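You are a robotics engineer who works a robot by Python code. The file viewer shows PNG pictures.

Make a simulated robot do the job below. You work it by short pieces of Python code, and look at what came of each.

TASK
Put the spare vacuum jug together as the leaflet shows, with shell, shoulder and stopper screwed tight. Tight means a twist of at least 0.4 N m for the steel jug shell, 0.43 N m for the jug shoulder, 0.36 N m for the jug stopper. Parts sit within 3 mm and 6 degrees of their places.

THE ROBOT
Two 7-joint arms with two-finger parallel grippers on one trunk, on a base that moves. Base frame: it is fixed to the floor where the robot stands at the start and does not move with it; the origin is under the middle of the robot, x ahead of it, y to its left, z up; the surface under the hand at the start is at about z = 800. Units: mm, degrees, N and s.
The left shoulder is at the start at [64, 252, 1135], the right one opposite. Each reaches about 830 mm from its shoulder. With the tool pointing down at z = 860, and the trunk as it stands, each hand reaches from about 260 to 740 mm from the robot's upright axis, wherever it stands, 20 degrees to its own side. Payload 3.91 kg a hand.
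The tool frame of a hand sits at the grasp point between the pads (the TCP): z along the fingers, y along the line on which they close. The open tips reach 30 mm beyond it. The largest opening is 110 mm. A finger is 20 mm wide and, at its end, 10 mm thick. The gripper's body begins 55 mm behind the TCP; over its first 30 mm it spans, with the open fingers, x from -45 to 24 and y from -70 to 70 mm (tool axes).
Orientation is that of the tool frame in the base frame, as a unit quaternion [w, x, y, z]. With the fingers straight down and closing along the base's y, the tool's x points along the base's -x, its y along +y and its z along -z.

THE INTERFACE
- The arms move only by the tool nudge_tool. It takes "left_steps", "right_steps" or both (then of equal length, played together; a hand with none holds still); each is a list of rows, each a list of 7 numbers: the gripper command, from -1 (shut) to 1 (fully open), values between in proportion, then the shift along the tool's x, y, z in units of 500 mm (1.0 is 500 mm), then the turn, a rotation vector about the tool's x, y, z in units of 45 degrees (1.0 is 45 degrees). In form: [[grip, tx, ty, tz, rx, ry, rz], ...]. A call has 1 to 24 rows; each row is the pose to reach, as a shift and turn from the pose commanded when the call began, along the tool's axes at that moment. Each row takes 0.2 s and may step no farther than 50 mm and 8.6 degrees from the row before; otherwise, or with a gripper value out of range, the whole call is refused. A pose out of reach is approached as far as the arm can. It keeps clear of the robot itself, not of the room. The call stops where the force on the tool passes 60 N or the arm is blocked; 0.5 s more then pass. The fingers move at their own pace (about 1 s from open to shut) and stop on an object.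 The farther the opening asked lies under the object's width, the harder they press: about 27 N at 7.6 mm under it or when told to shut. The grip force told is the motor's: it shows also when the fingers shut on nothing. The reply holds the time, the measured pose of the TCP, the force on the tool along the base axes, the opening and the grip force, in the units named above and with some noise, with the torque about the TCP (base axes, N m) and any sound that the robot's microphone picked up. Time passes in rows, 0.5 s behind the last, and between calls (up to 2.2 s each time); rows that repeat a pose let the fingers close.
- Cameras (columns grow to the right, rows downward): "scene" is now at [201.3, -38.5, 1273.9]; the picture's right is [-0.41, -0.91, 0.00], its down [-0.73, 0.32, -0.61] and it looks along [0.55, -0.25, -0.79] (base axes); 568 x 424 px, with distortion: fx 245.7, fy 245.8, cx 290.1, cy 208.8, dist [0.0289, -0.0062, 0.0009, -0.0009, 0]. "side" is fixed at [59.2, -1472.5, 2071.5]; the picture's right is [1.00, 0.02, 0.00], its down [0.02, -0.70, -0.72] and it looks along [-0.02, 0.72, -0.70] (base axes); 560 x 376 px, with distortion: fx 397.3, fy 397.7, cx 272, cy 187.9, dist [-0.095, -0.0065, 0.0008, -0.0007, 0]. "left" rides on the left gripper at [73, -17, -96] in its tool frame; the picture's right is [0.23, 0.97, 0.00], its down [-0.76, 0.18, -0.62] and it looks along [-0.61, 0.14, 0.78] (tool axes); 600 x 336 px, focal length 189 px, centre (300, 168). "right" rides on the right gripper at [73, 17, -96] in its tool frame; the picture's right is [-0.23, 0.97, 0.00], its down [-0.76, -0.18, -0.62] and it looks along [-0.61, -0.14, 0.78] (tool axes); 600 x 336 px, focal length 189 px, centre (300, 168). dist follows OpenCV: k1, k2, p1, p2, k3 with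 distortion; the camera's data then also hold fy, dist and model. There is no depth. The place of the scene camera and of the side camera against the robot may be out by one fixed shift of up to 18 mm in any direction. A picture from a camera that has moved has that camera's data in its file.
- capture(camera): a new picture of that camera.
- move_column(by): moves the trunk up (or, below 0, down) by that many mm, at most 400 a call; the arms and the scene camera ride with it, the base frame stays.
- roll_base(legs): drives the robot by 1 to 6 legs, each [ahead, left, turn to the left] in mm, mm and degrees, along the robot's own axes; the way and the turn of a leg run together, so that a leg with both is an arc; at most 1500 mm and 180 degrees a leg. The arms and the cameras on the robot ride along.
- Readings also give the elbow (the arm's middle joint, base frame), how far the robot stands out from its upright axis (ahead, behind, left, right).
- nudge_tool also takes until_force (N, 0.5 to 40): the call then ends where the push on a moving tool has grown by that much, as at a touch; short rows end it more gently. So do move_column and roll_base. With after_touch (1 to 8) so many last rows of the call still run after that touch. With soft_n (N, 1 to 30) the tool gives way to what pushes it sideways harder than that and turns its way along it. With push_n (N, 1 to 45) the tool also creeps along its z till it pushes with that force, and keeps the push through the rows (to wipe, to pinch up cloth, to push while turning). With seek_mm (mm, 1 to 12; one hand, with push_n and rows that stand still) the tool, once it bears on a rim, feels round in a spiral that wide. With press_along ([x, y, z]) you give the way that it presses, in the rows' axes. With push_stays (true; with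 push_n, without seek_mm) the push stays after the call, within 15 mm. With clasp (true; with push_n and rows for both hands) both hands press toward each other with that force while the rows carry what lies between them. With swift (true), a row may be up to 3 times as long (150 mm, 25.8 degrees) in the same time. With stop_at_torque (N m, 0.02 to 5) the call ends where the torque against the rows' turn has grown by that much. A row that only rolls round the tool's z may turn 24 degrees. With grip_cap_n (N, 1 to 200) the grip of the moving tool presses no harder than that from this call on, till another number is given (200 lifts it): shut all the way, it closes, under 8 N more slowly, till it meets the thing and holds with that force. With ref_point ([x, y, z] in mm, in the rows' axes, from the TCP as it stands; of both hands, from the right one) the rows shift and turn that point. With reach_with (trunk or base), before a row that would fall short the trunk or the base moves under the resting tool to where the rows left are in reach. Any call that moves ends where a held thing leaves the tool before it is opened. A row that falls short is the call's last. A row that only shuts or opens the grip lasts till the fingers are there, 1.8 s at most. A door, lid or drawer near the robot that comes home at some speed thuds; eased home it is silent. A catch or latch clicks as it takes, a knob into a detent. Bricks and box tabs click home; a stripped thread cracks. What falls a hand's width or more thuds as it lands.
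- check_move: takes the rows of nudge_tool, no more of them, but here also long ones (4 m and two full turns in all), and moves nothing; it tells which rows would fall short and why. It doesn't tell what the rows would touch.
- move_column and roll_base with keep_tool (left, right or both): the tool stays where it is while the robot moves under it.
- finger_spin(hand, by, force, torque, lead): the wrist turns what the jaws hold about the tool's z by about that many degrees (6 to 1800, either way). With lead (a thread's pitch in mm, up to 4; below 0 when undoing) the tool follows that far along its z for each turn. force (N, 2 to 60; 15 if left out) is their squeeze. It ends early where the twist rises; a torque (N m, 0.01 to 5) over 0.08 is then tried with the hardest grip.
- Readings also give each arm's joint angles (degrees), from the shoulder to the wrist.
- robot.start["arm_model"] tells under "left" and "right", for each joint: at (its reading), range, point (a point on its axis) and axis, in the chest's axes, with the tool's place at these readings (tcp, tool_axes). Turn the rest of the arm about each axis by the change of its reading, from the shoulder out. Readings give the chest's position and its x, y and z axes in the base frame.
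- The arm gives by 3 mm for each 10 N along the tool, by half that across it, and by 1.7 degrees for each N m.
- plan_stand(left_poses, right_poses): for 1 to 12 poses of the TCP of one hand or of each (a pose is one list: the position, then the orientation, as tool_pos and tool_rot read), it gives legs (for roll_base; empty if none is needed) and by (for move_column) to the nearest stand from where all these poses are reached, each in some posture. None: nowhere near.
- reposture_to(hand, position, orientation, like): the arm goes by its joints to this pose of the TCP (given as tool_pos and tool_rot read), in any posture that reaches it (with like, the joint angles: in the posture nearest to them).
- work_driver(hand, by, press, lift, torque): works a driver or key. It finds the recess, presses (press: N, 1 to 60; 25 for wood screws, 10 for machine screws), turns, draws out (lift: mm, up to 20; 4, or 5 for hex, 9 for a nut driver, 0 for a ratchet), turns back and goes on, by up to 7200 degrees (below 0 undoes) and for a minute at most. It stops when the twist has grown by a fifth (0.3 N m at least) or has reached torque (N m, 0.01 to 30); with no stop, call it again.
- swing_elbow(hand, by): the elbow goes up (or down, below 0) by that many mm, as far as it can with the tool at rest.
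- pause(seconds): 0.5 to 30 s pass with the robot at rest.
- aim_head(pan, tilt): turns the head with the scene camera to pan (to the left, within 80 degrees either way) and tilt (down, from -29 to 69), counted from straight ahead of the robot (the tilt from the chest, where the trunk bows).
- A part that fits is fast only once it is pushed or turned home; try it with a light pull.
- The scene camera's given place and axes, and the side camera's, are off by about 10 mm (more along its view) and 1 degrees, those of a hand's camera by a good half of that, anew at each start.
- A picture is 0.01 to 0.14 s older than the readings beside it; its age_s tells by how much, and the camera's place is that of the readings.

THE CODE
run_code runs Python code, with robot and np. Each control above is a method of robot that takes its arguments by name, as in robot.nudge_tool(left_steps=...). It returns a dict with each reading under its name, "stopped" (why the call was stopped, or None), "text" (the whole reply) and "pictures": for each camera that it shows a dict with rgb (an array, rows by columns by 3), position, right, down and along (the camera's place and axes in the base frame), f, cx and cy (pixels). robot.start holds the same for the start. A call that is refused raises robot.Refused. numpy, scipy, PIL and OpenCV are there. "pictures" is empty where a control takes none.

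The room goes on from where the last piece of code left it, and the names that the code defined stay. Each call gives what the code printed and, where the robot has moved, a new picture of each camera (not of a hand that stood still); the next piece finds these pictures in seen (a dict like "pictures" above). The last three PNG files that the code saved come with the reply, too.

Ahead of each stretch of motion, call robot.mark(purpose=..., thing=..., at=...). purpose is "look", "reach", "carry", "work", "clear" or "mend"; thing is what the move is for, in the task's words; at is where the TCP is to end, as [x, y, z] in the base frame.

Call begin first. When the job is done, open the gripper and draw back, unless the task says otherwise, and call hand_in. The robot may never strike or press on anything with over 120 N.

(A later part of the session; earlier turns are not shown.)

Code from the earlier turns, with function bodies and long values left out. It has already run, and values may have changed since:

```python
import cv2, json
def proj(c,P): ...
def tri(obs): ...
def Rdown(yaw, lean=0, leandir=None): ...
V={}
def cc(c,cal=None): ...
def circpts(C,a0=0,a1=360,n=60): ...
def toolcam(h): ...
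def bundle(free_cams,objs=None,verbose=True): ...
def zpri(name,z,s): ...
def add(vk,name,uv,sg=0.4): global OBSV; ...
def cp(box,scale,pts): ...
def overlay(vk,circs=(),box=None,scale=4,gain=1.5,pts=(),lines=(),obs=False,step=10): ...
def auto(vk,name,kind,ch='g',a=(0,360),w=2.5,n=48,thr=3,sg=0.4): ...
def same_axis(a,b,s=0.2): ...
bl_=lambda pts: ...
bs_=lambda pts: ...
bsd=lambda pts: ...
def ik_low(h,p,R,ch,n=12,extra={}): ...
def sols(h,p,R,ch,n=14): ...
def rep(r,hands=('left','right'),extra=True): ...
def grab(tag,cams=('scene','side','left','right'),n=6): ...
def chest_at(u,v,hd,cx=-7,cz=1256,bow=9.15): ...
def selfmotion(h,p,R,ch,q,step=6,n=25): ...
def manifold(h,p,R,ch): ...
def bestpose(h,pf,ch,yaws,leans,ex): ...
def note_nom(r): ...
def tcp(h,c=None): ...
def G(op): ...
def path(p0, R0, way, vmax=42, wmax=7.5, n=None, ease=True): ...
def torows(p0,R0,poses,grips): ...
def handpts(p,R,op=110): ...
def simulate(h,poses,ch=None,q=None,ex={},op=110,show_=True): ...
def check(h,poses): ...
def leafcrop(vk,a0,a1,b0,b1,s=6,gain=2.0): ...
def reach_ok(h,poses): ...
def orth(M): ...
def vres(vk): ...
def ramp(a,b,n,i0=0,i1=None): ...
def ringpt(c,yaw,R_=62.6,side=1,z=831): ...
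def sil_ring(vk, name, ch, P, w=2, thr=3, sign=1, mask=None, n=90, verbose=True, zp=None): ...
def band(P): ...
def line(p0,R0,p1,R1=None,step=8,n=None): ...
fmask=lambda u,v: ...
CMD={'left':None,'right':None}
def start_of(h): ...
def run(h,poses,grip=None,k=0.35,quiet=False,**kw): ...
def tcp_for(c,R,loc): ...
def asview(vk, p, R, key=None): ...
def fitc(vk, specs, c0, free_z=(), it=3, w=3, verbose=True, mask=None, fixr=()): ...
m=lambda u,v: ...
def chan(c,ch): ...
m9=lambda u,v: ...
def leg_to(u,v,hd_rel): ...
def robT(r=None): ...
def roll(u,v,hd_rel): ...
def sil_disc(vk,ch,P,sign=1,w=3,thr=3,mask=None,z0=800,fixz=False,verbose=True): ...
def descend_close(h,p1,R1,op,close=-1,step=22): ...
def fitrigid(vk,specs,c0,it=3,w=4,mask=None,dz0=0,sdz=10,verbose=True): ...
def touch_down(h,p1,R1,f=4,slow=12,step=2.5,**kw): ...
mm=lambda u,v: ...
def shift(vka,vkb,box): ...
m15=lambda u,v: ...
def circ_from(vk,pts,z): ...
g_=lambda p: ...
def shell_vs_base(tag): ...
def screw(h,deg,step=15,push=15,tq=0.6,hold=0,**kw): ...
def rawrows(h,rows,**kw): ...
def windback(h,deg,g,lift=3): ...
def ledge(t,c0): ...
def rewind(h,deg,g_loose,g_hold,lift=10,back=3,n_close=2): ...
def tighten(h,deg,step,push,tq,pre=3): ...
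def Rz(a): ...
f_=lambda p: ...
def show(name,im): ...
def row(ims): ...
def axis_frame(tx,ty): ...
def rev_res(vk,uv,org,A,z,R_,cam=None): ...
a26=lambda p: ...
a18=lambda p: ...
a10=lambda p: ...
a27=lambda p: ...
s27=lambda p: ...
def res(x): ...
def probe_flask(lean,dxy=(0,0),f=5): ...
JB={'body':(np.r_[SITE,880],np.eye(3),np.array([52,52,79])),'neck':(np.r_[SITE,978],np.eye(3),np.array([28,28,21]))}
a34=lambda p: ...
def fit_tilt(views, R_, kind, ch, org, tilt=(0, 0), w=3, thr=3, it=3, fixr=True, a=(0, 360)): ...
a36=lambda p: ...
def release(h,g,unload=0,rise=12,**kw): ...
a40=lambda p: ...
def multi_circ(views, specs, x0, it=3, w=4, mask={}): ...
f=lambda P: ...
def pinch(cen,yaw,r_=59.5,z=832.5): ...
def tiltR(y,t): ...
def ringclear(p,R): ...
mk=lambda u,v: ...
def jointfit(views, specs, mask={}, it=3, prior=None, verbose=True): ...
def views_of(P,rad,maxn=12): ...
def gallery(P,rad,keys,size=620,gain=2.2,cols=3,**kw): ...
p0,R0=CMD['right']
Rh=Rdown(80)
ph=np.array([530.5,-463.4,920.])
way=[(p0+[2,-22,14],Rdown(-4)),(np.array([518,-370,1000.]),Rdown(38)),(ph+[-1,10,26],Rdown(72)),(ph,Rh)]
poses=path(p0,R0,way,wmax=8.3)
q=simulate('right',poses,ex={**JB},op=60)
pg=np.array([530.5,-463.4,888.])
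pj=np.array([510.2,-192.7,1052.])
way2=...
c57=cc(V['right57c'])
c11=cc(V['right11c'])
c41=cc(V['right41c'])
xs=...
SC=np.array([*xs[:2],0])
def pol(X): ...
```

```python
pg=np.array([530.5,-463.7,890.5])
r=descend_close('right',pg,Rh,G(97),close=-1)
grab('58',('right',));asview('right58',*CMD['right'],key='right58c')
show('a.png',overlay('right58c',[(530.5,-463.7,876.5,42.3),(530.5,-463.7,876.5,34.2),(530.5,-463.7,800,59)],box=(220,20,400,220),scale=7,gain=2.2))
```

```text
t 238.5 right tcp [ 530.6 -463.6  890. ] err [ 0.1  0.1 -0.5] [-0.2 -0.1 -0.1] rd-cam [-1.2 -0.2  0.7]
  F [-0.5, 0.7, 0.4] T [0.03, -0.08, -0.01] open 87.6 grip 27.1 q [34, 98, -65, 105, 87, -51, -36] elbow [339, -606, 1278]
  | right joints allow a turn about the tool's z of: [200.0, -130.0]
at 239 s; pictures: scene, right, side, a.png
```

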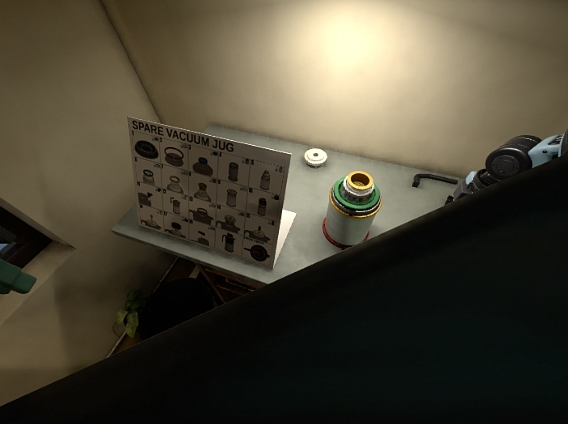

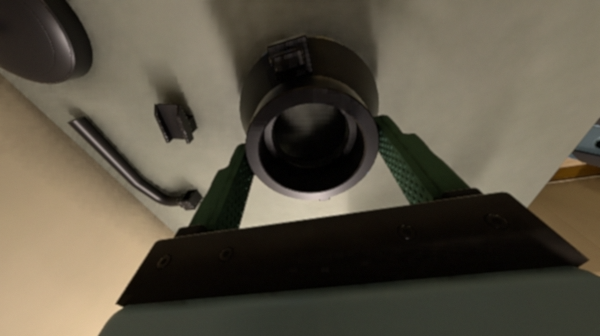

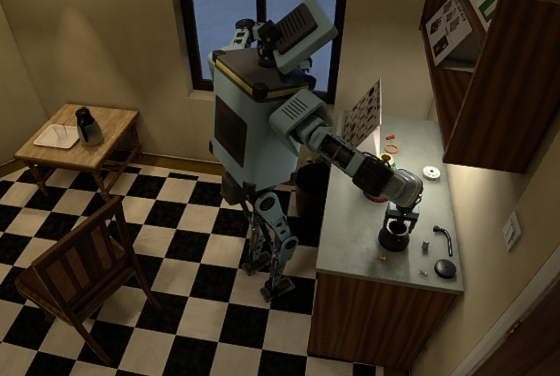

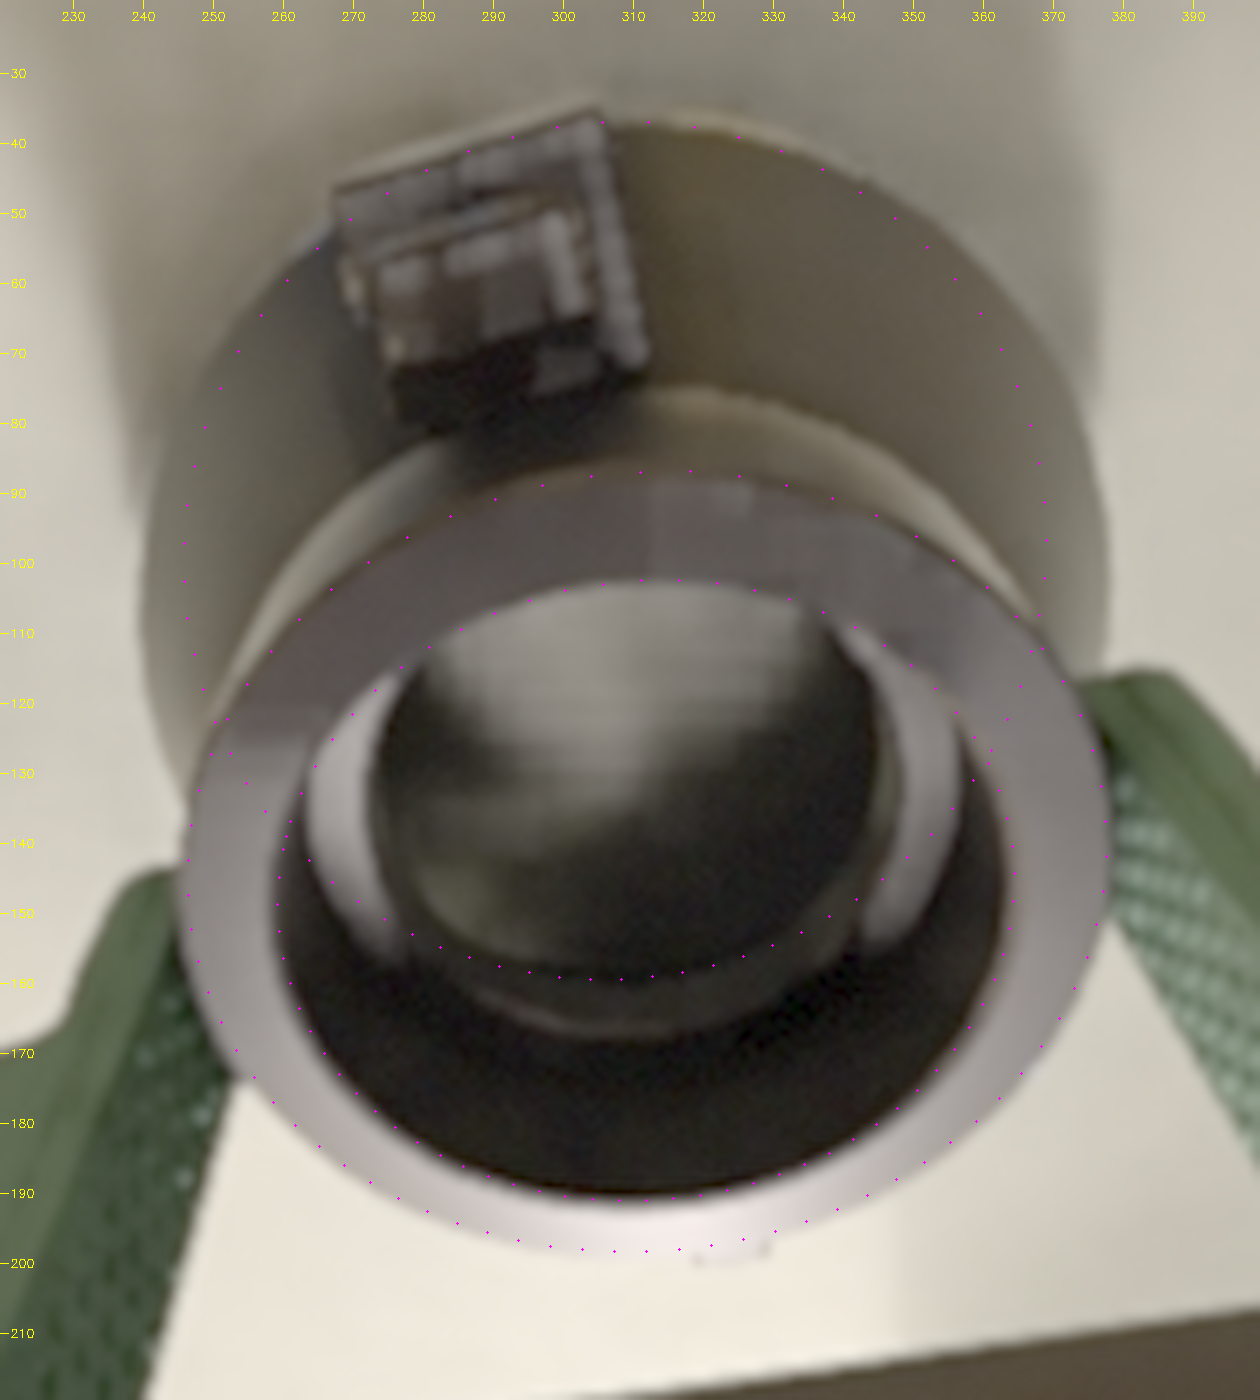

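```python
p0,R0=CMD['right'];Lsh=R0.T@(np.array([530.5,-463.7,800.])-p0);print(Lsh)
Rj=Rdown(200);pj=tcp_for([510.2,-192.8,966.],Rj,Lsh)
way2=[(p0+[0,3,45],Rdown(89)),(np.array([524,-400,1050.]),Rdown(124)),(np.array([516,-310,1106.]),Rdown(152)),(pj+[0,-6,46],Rdown(186)),(pj+[0,0,26],Rdown(196)),(pj,Rj)]
poses=path(p0,R0,way2,wmax=8.3,vmax=40)
simulate('right',poses,ex={**JB},op=88)
def shclear(p,R):
    b=p+R@Lsh;d=np.linalg.norm(b[:2]-[510.2,-192.8]);out=[]
    for r_,z_ in ((28.5,1003),(35,986),(53,963),(61,949)):
        dz=b[2]-z_;out.append(dz if (d<62+r_ and d+r_>55) else max(dz,d-62-r_ if d>55 else 55-d-r_))
    return min(out)
dense=[]
for a_,b_ in zip([(p0,R0)]+poses[:-1],poses): dense+=line(a_[0],a_[1],b_[0],b_[1],n=4)
print([round(shclear(*x)) for x in dense[::2]])
robot.mark(purpose='carry',thing='jug shoulder onto the shell',at=[float(x) for x in pj-[0,0,13]])
if min(shclear(*x) for x in dense)>2.5 and reach_ok('right',poses):
    run('right',poses)
    grab('59',('right','scene'));asview('right59',*CMD['right'],key='right59c')
    pc,Rc=CMD['right'];b=pc+Rc@Lsh;print(b)
    show('a.png',overlay('right59c',[(b[0],b[1],b[2]+76.5,42.3),(510.2,-192.8,948.3,61),(510.2,-192.8,1002.5,19.8)],box=(220,0,400,220),scale=7,gain=1.8))
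    show('b.png',overlay('scene59',box=(315,130,415,240),scale=11,gain=1.5))
```

```text
[-2.62842388e-02  8.78697573e-02  9.03181560e+01]
rows 16 end q [  60.   61.  -43.  117.   79. -108. -119.] elbow [ 436. -479. 1157.] {'leaflet': (93, 15), 'cabinet': (23, 7), 'wall': (177, 5), 'counter': (84, 0), 'body': (63, 15), 'neck': (26, 15)}
[148, 148, 146, 144, 140, 135, 129, 121, 113, 104, 94, 85, 74, 62, 48, 42, 45, 31, 23, 13, 12, 12, 12, 11, 11, 13, 20, 19, 19, 20, 13, 6]
t 242.2 right tcp [ 510.  -193.3 1059.5] err [-0.2 -0.6  3.2] [-0.2 -0.   0. ] rd-cam [-0.4  1.  -1.4]
  F [-0.5, 0.2, -1.7] T [0.03, 0.0, -0.01] open 87.6 grip 26.9 q [69, 64, -56, 117, 82, -103, -118] elbow [441, -484, 1188]
  | right joints allow a turn about the tool's z of: [290.0, -50.0]
[ 510.14495379 -193.15692021  967.1214795 ]
at 242 s; pictures: scene, right, side, a.png, b.png
```

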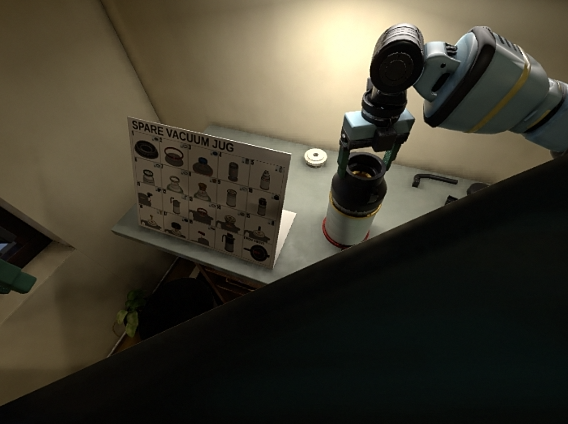

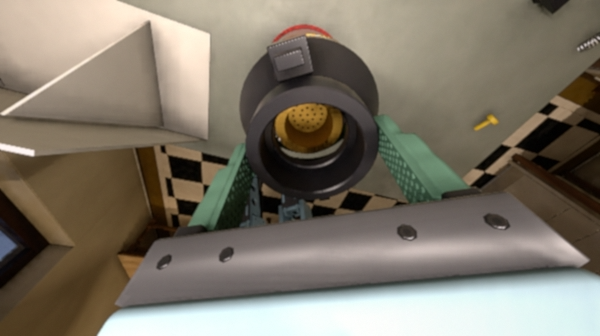

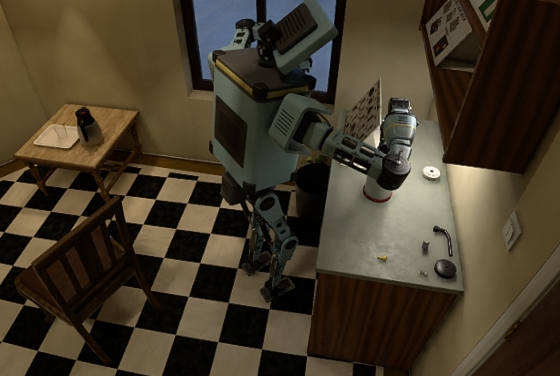

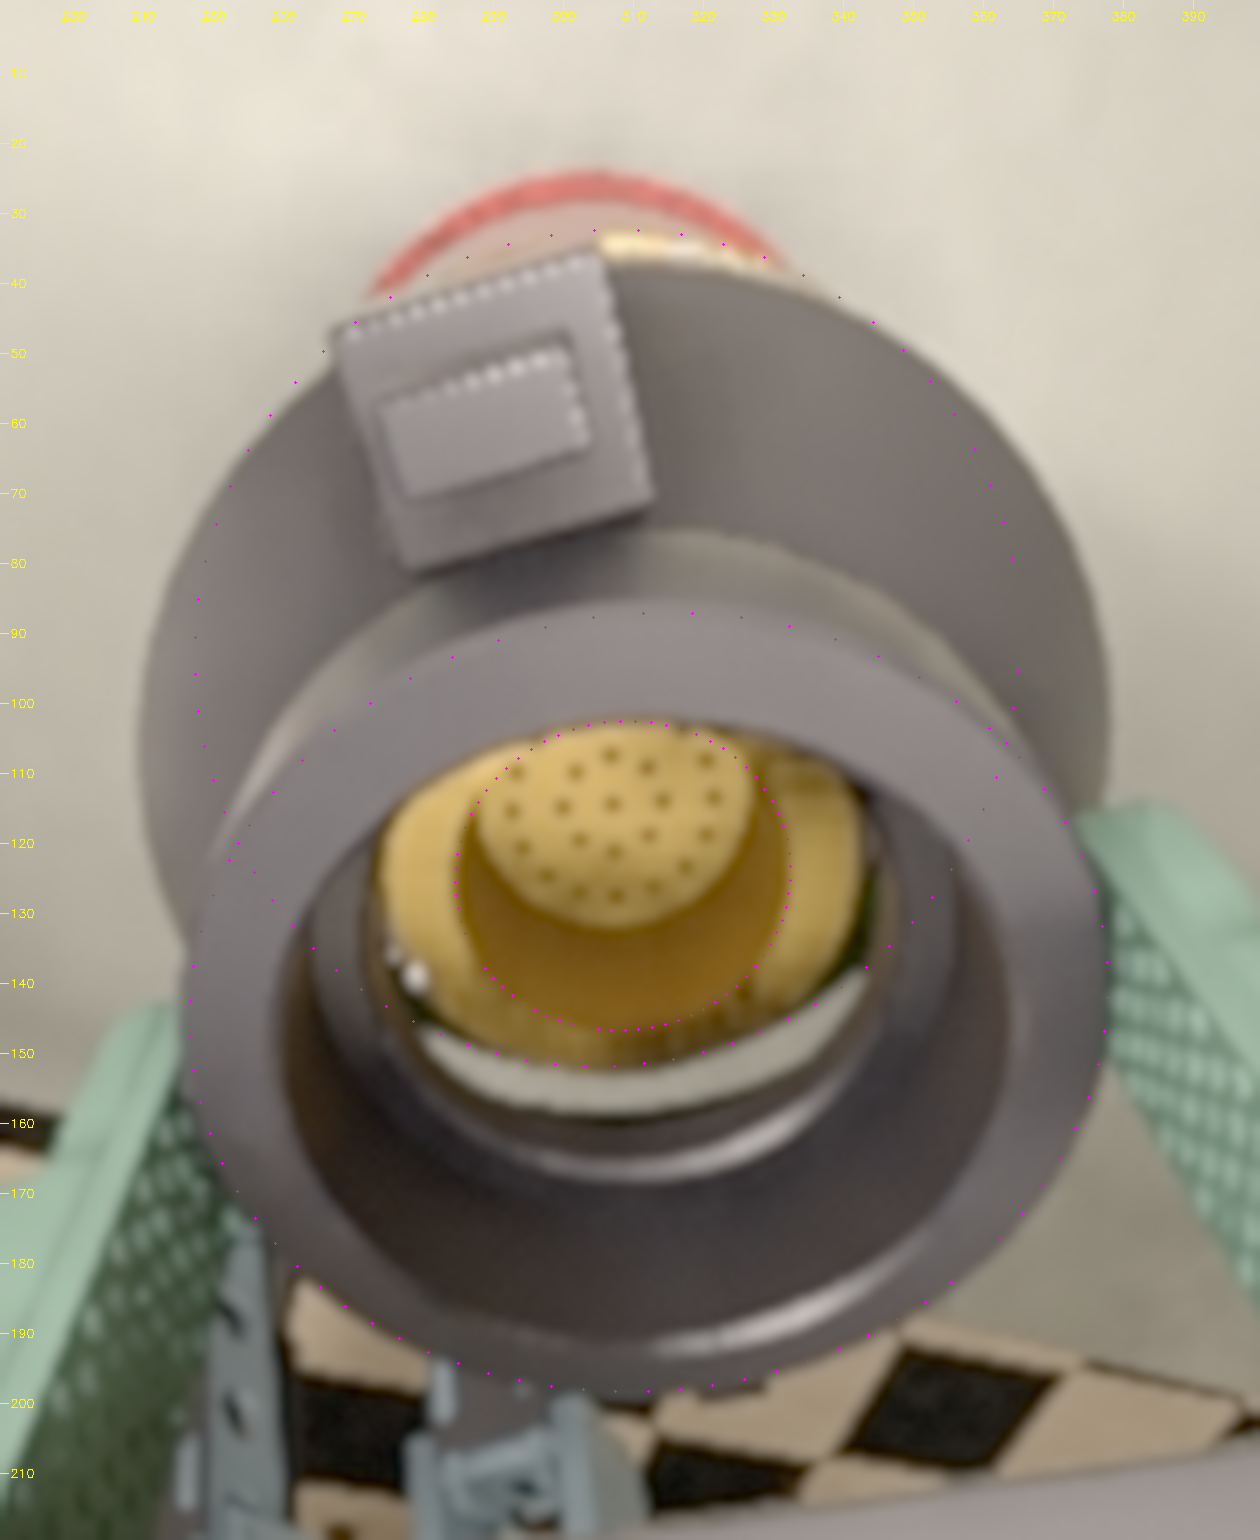

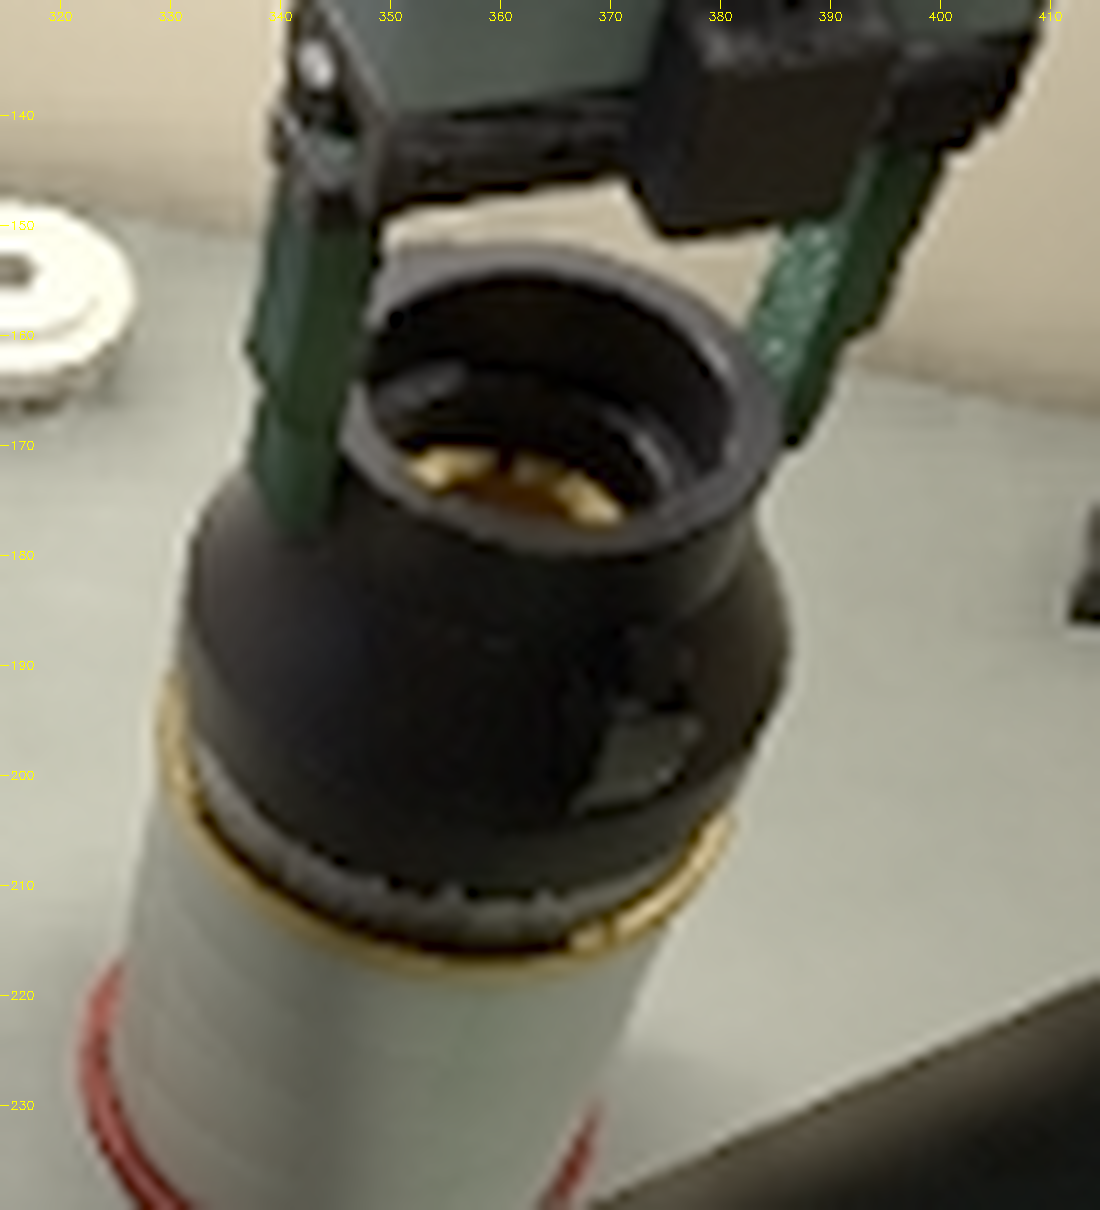

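```python
pt=np.r_[pc[:2]+[0.1,0.3],1036.0]
poses=line(pc,Rc,np.r_[pt[:2],1051],Rj,step=4)+line(np.r_[pt[:2],1051],Rj,pt,step=2.5)
r=run('right',poses,until_force=6)
grab('60',('right','scene'));asview('right60',*CMD['right'],key='right60c')
pc,Rc=CMD['right'];b=pc+Rc@Lsh;print(b)
show('a.png',row([overlay('right60c',[(b[0],b[1],b[2]+76.5,42.3),(510.2,-192.8,948.3,61),(510.2,-192.8,1002.5,19.8)],box=(220,0,400,220),scale=5,gain=1.8),overlay('scene60',box=(315,130,415,240),scale=9,gain=1.5)]))
```

```text
t 244.1 right tcp [ 509.7 -193.3 1044. ] err [-0.6 -0.7  8. ] [ 0.1  0.1 -0.1] rd-cam [-0.6  0.9 -0.4]
  F [-0.6, -2.1, -3.0] T [0.0, 0.0, 0.03] open 87.6 grip 27.2 q [68, 64, -56, 117, 81, -100, -118] elbow [438, -490, 1182]
  | right joints allow a turn about the tool's z of: [290.0, -50.0]
  | stopped in row 7 (right hand): the force on the tool changed by as much as was asked; the commanded pose now lies on the row's line, as far along as the tool got
[ 510.23761828 -192.7235821   953.68184396]
at 244 s; pictures: scene, right, side, a.png
```

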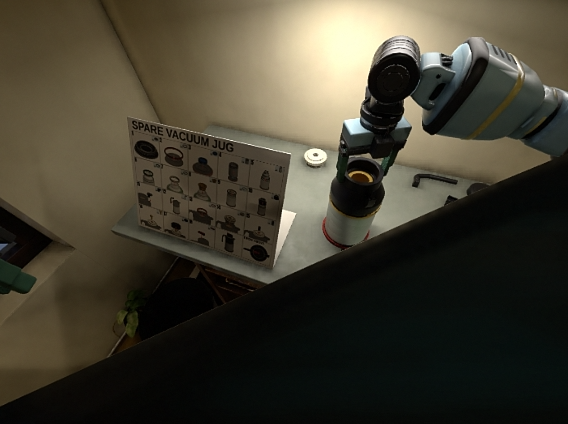

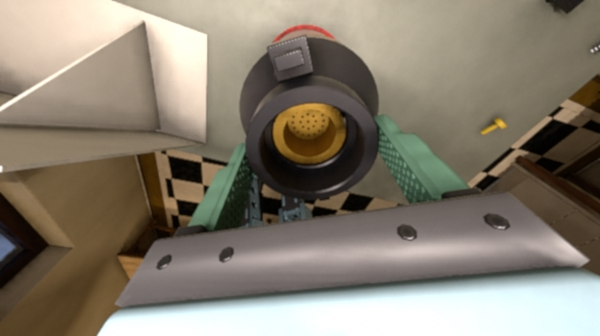

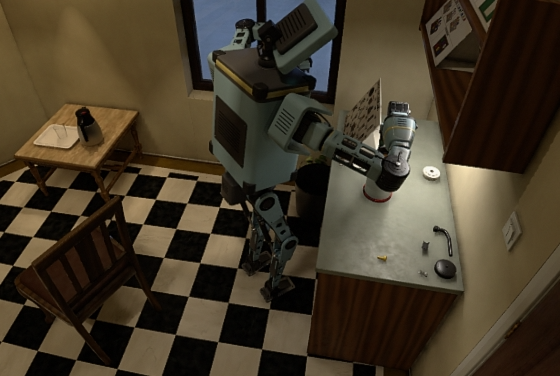

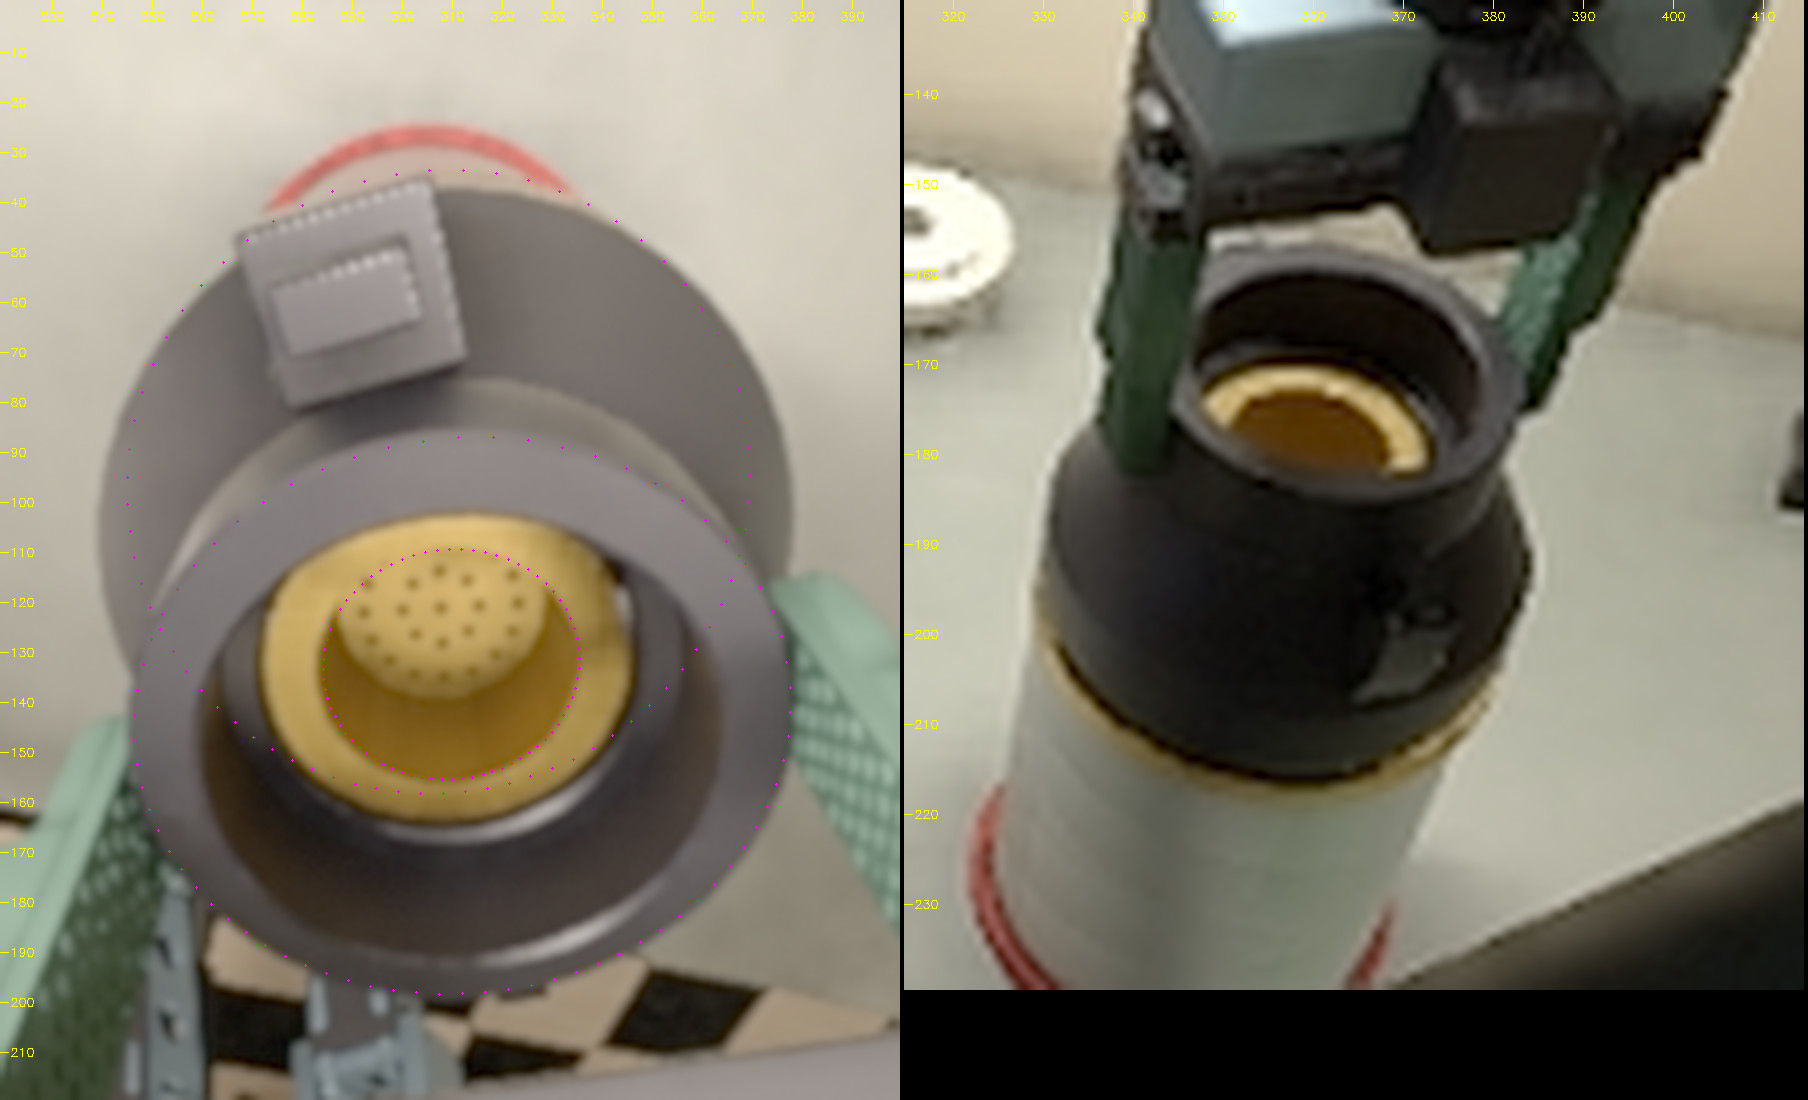

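```python
robot.mark(purpose='work',thing='jug shoulder screwed on',at=[float(pc[0]),float(pc[1]),1039.0])
r=screw('right',280,step=17.5,push=14,tq=0.35)
grab('61',('right','scene'));asview('right61',*CMD['right'],key='right61c')
pc,Rc=CMD['right'];b=pc+Rc@Lsh;print(b)
print(shift('scene60','scene61',(320,215,375,250)))
show('a.png',row([overlay('right61c',[(b[0],b[1],b[2]+76.5,42.3),(510.2,-192.8,1002.5,19.8)],box=(220,0,400,220),scale=5,gain=1.8),overlay('scene61',box=(315,130,415,240),scale=9,gain=1.5)]))
```

```text
t 247.8 tcp [ 509.4 -192.9 1041.6] dz -2.7 turned 279.9 yaw -80.0 tilt [-0.2  0.2]
  F [-0.2, 1.2, 9.3] T [-0.2, 0.17, 0.09] open 87.6 grip 27.1 q [53, 57, -37, 117, 74, -110, 159]
  | right joints allow a turn about the tool's z of: [10.0, -330.0]
[ 509.29335557 -192.70460328  951.27958263]
[-0.42 -0.13]
at 248 s; pictures: scene, right, side, a.png
```

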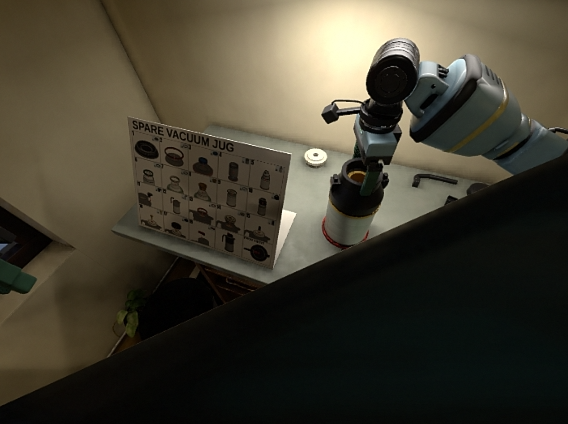

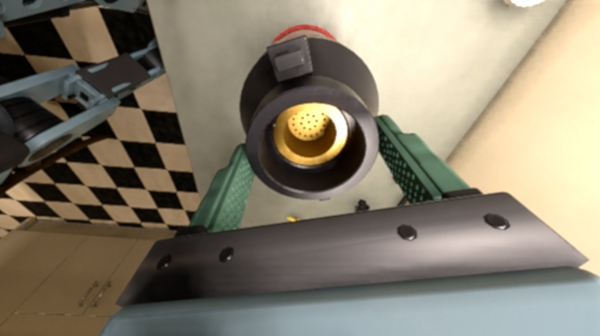

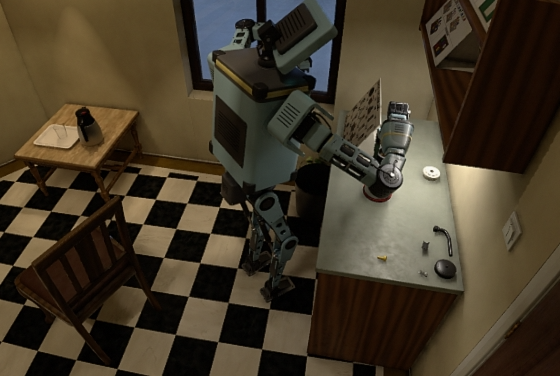

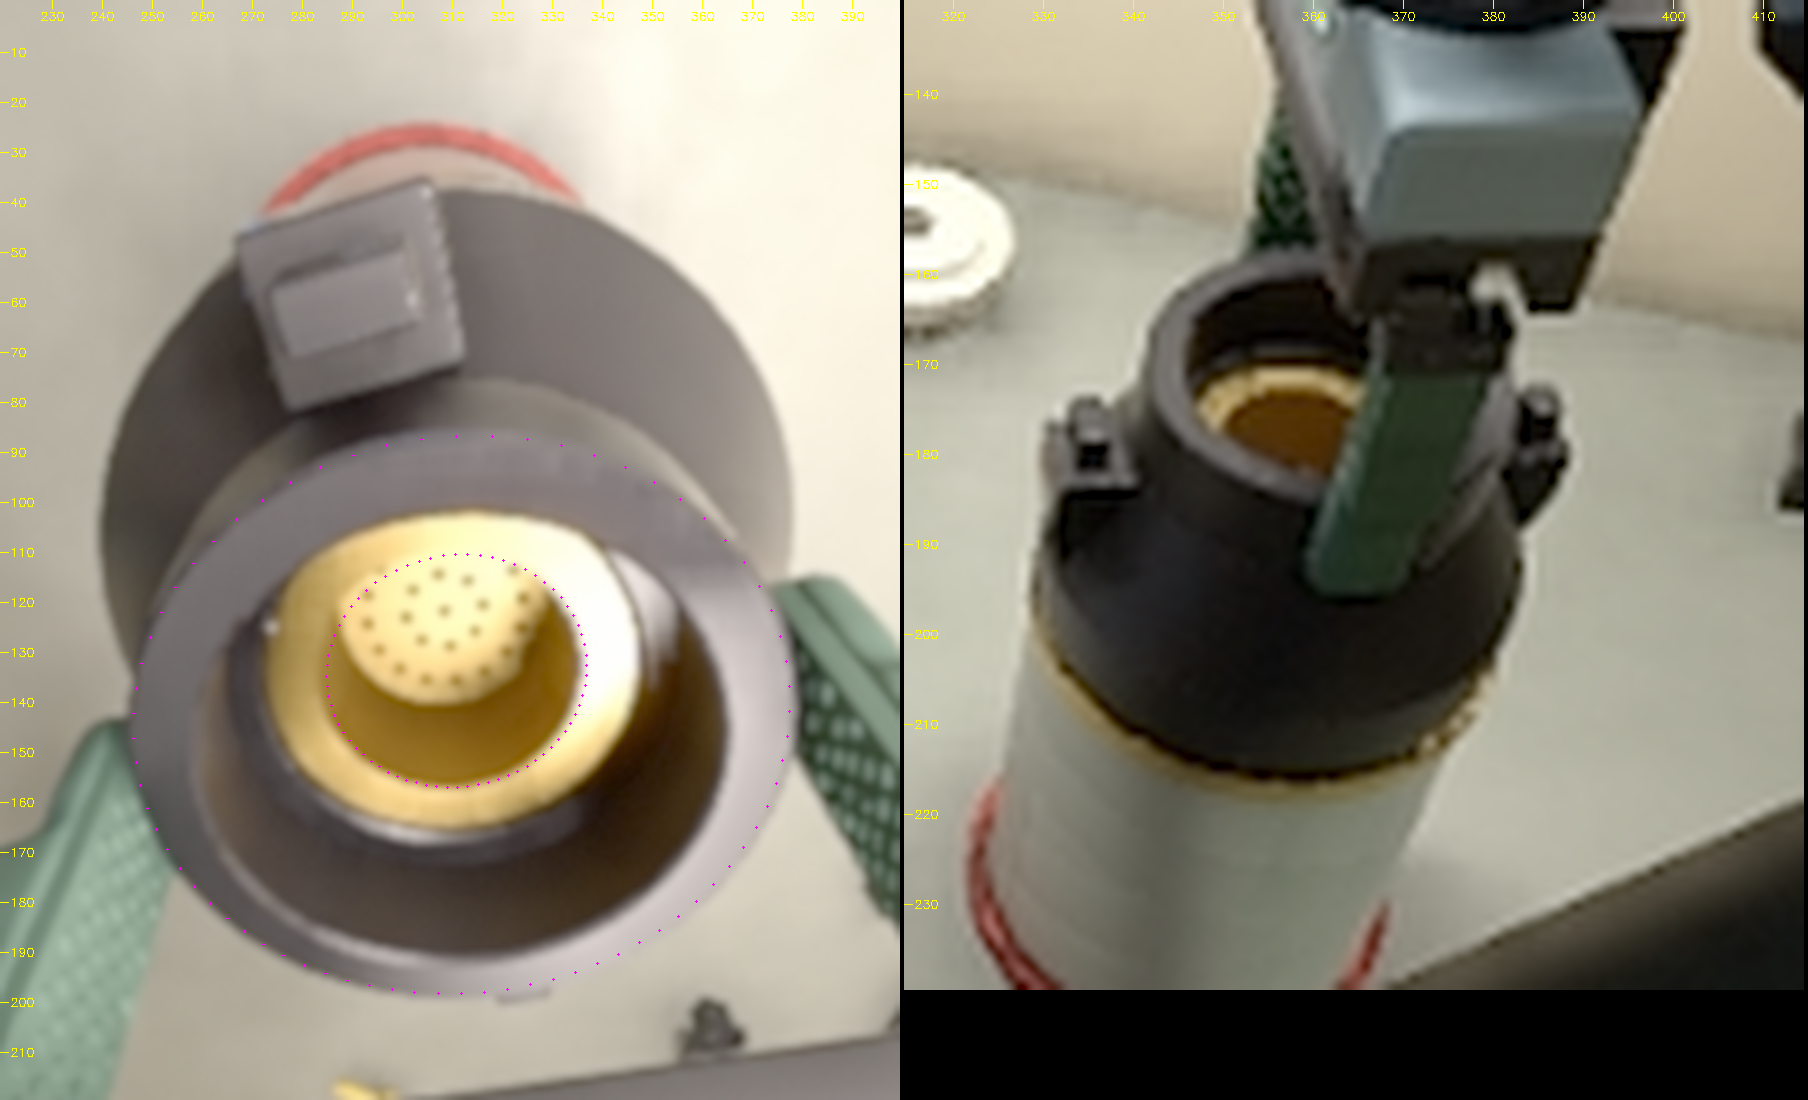

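```python
r=rewind('right',315,G(98),-1,lift=14,back=9.5)
grab('62',('right','scene'));asview('right62',*CMD['right'],key='right62c')
pc,Rc=CMD['right']
show('a.png',row([overlay('right62c',[(b[0],b[1],b[2]+76.5,42.3),(510.2,-192.8,1002.5,19.8)],box=(220,0,400,220),scale=5,gain=1.8),overlay('scene62',box=(315,130,415,240),scale=9,gain=1.5)]))
```

```text
t 252.0 tcp [ 508.5 -192.2 1044.6] yaw -124.9 tilt [-0.1  0.1] F [-0.2, -0.9, 9.5] T [-0.08, 0.09, 0.1] open 87.6 grip 27.2 None
at 252 s; pictures: scene, right, side, a.png
```

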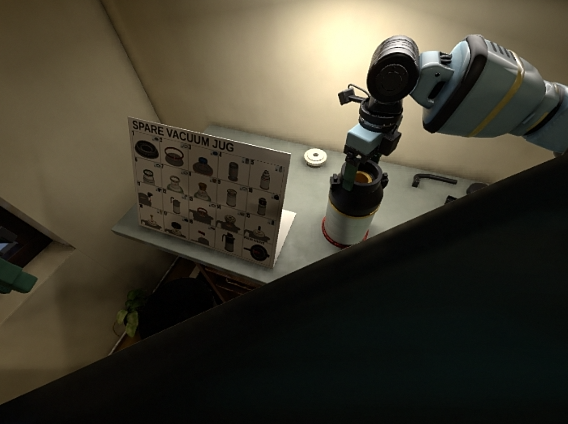

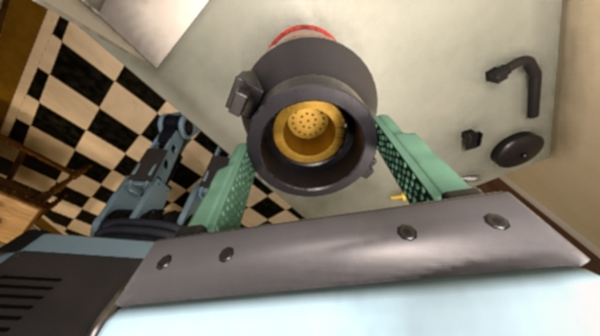

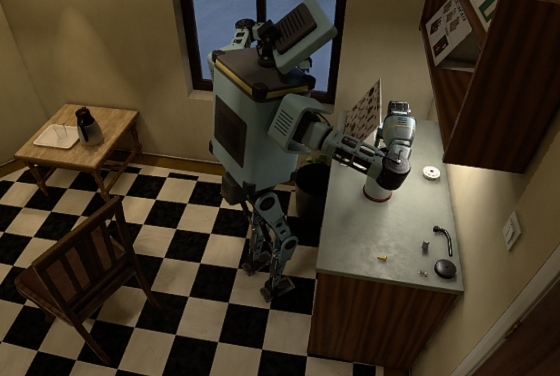

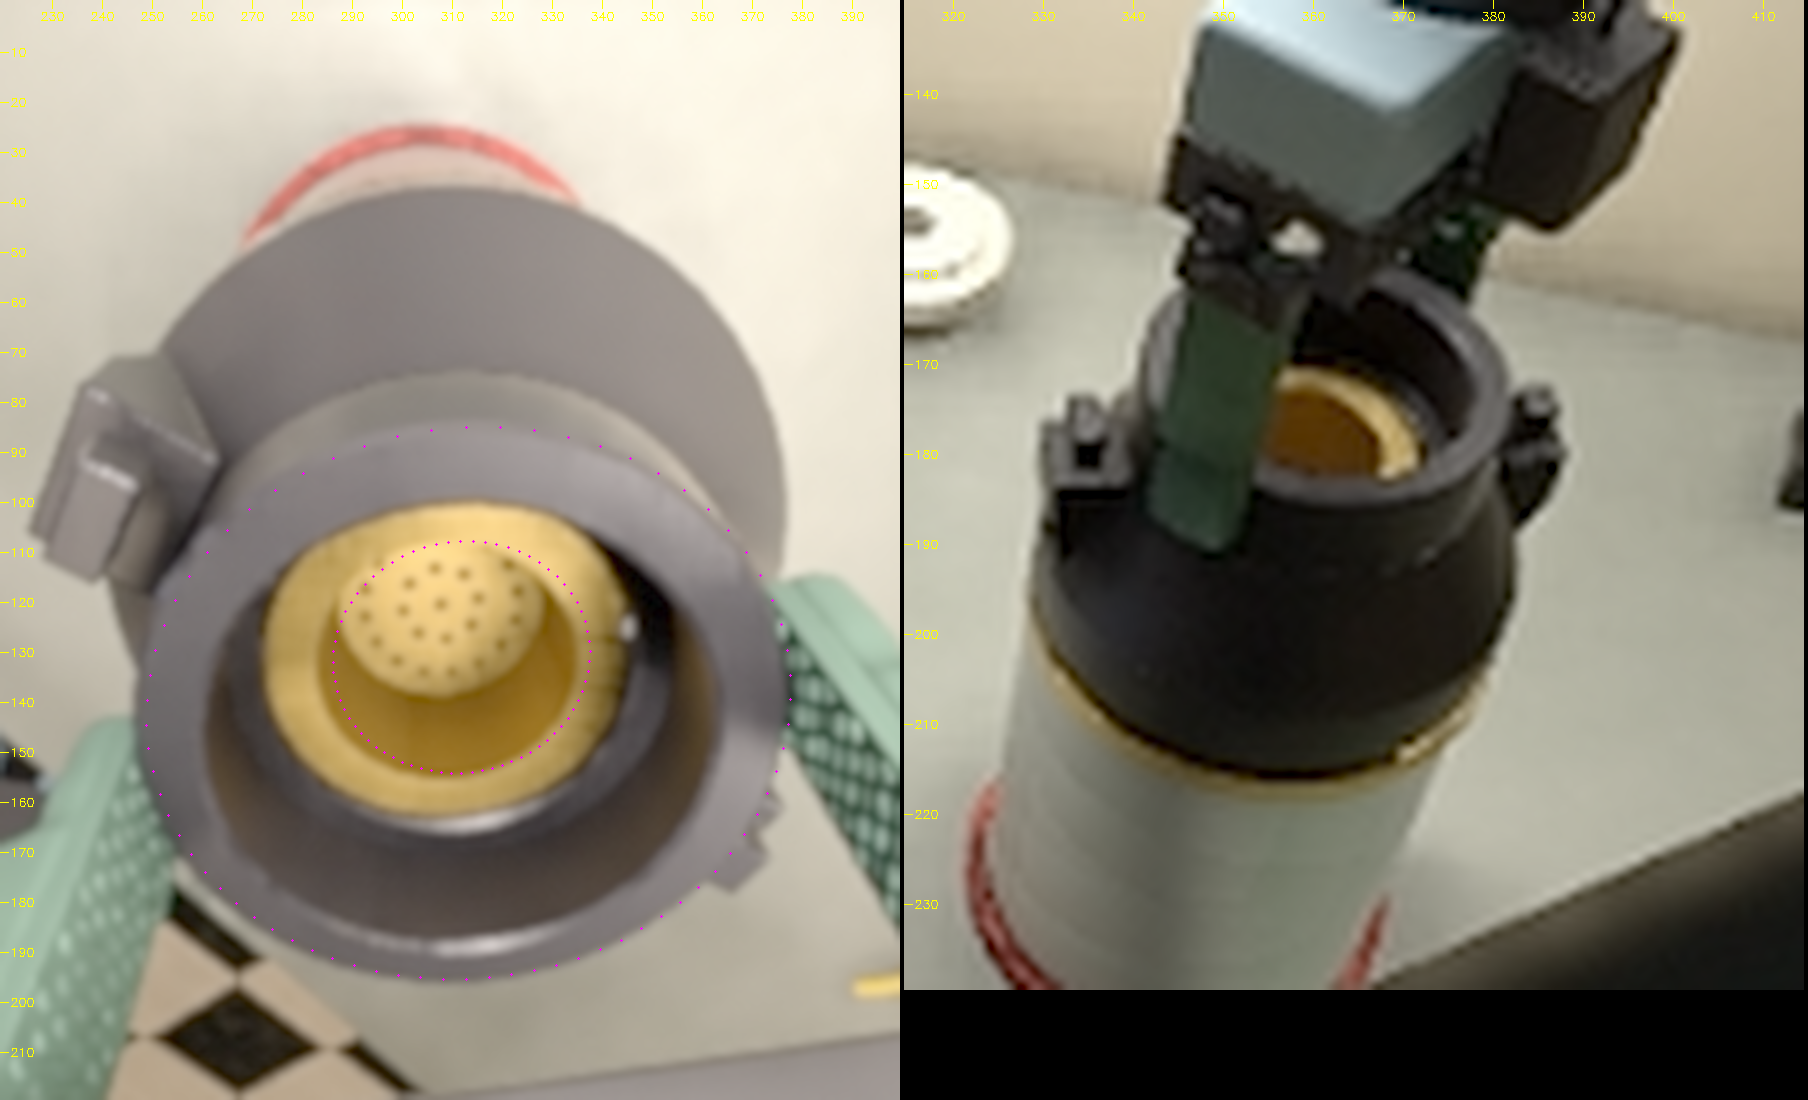

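```python
r=screw('right',312,step=13,push=16,tq=0.25)
grab('63',('right','scene'));asview('right63',*CMD['right'],key='right63c')
pc,Rc=CMD['right']
print(shift('scene62','scene63',(320,215,375,250)))
show('a.png',row([overlay('right63c',box=(220,0,400,220),scale=5,gain=1.8),overlay('scene63',box=(315,130,415,240),scale=9,gain=1.5)]))
```

```text
t 257.2 tcp [ 510.5 -191.2 1042.7] dz -2.2 turned 311.5 yaw -76.4 tilt [-0.1  0.2]
  F [-1.1, -1.6, 15.2] T [-0.14, 0.13, 0.19] open 87.6 grip 26.4 q [54, 58, -39, 116, 75, -109, 156]
  | right joints allow a turn about the tool's z of: [10.0, -330.0]
[ 0.01 -0.06]
at 257 s; pictures: scene, right, side, a.png
```

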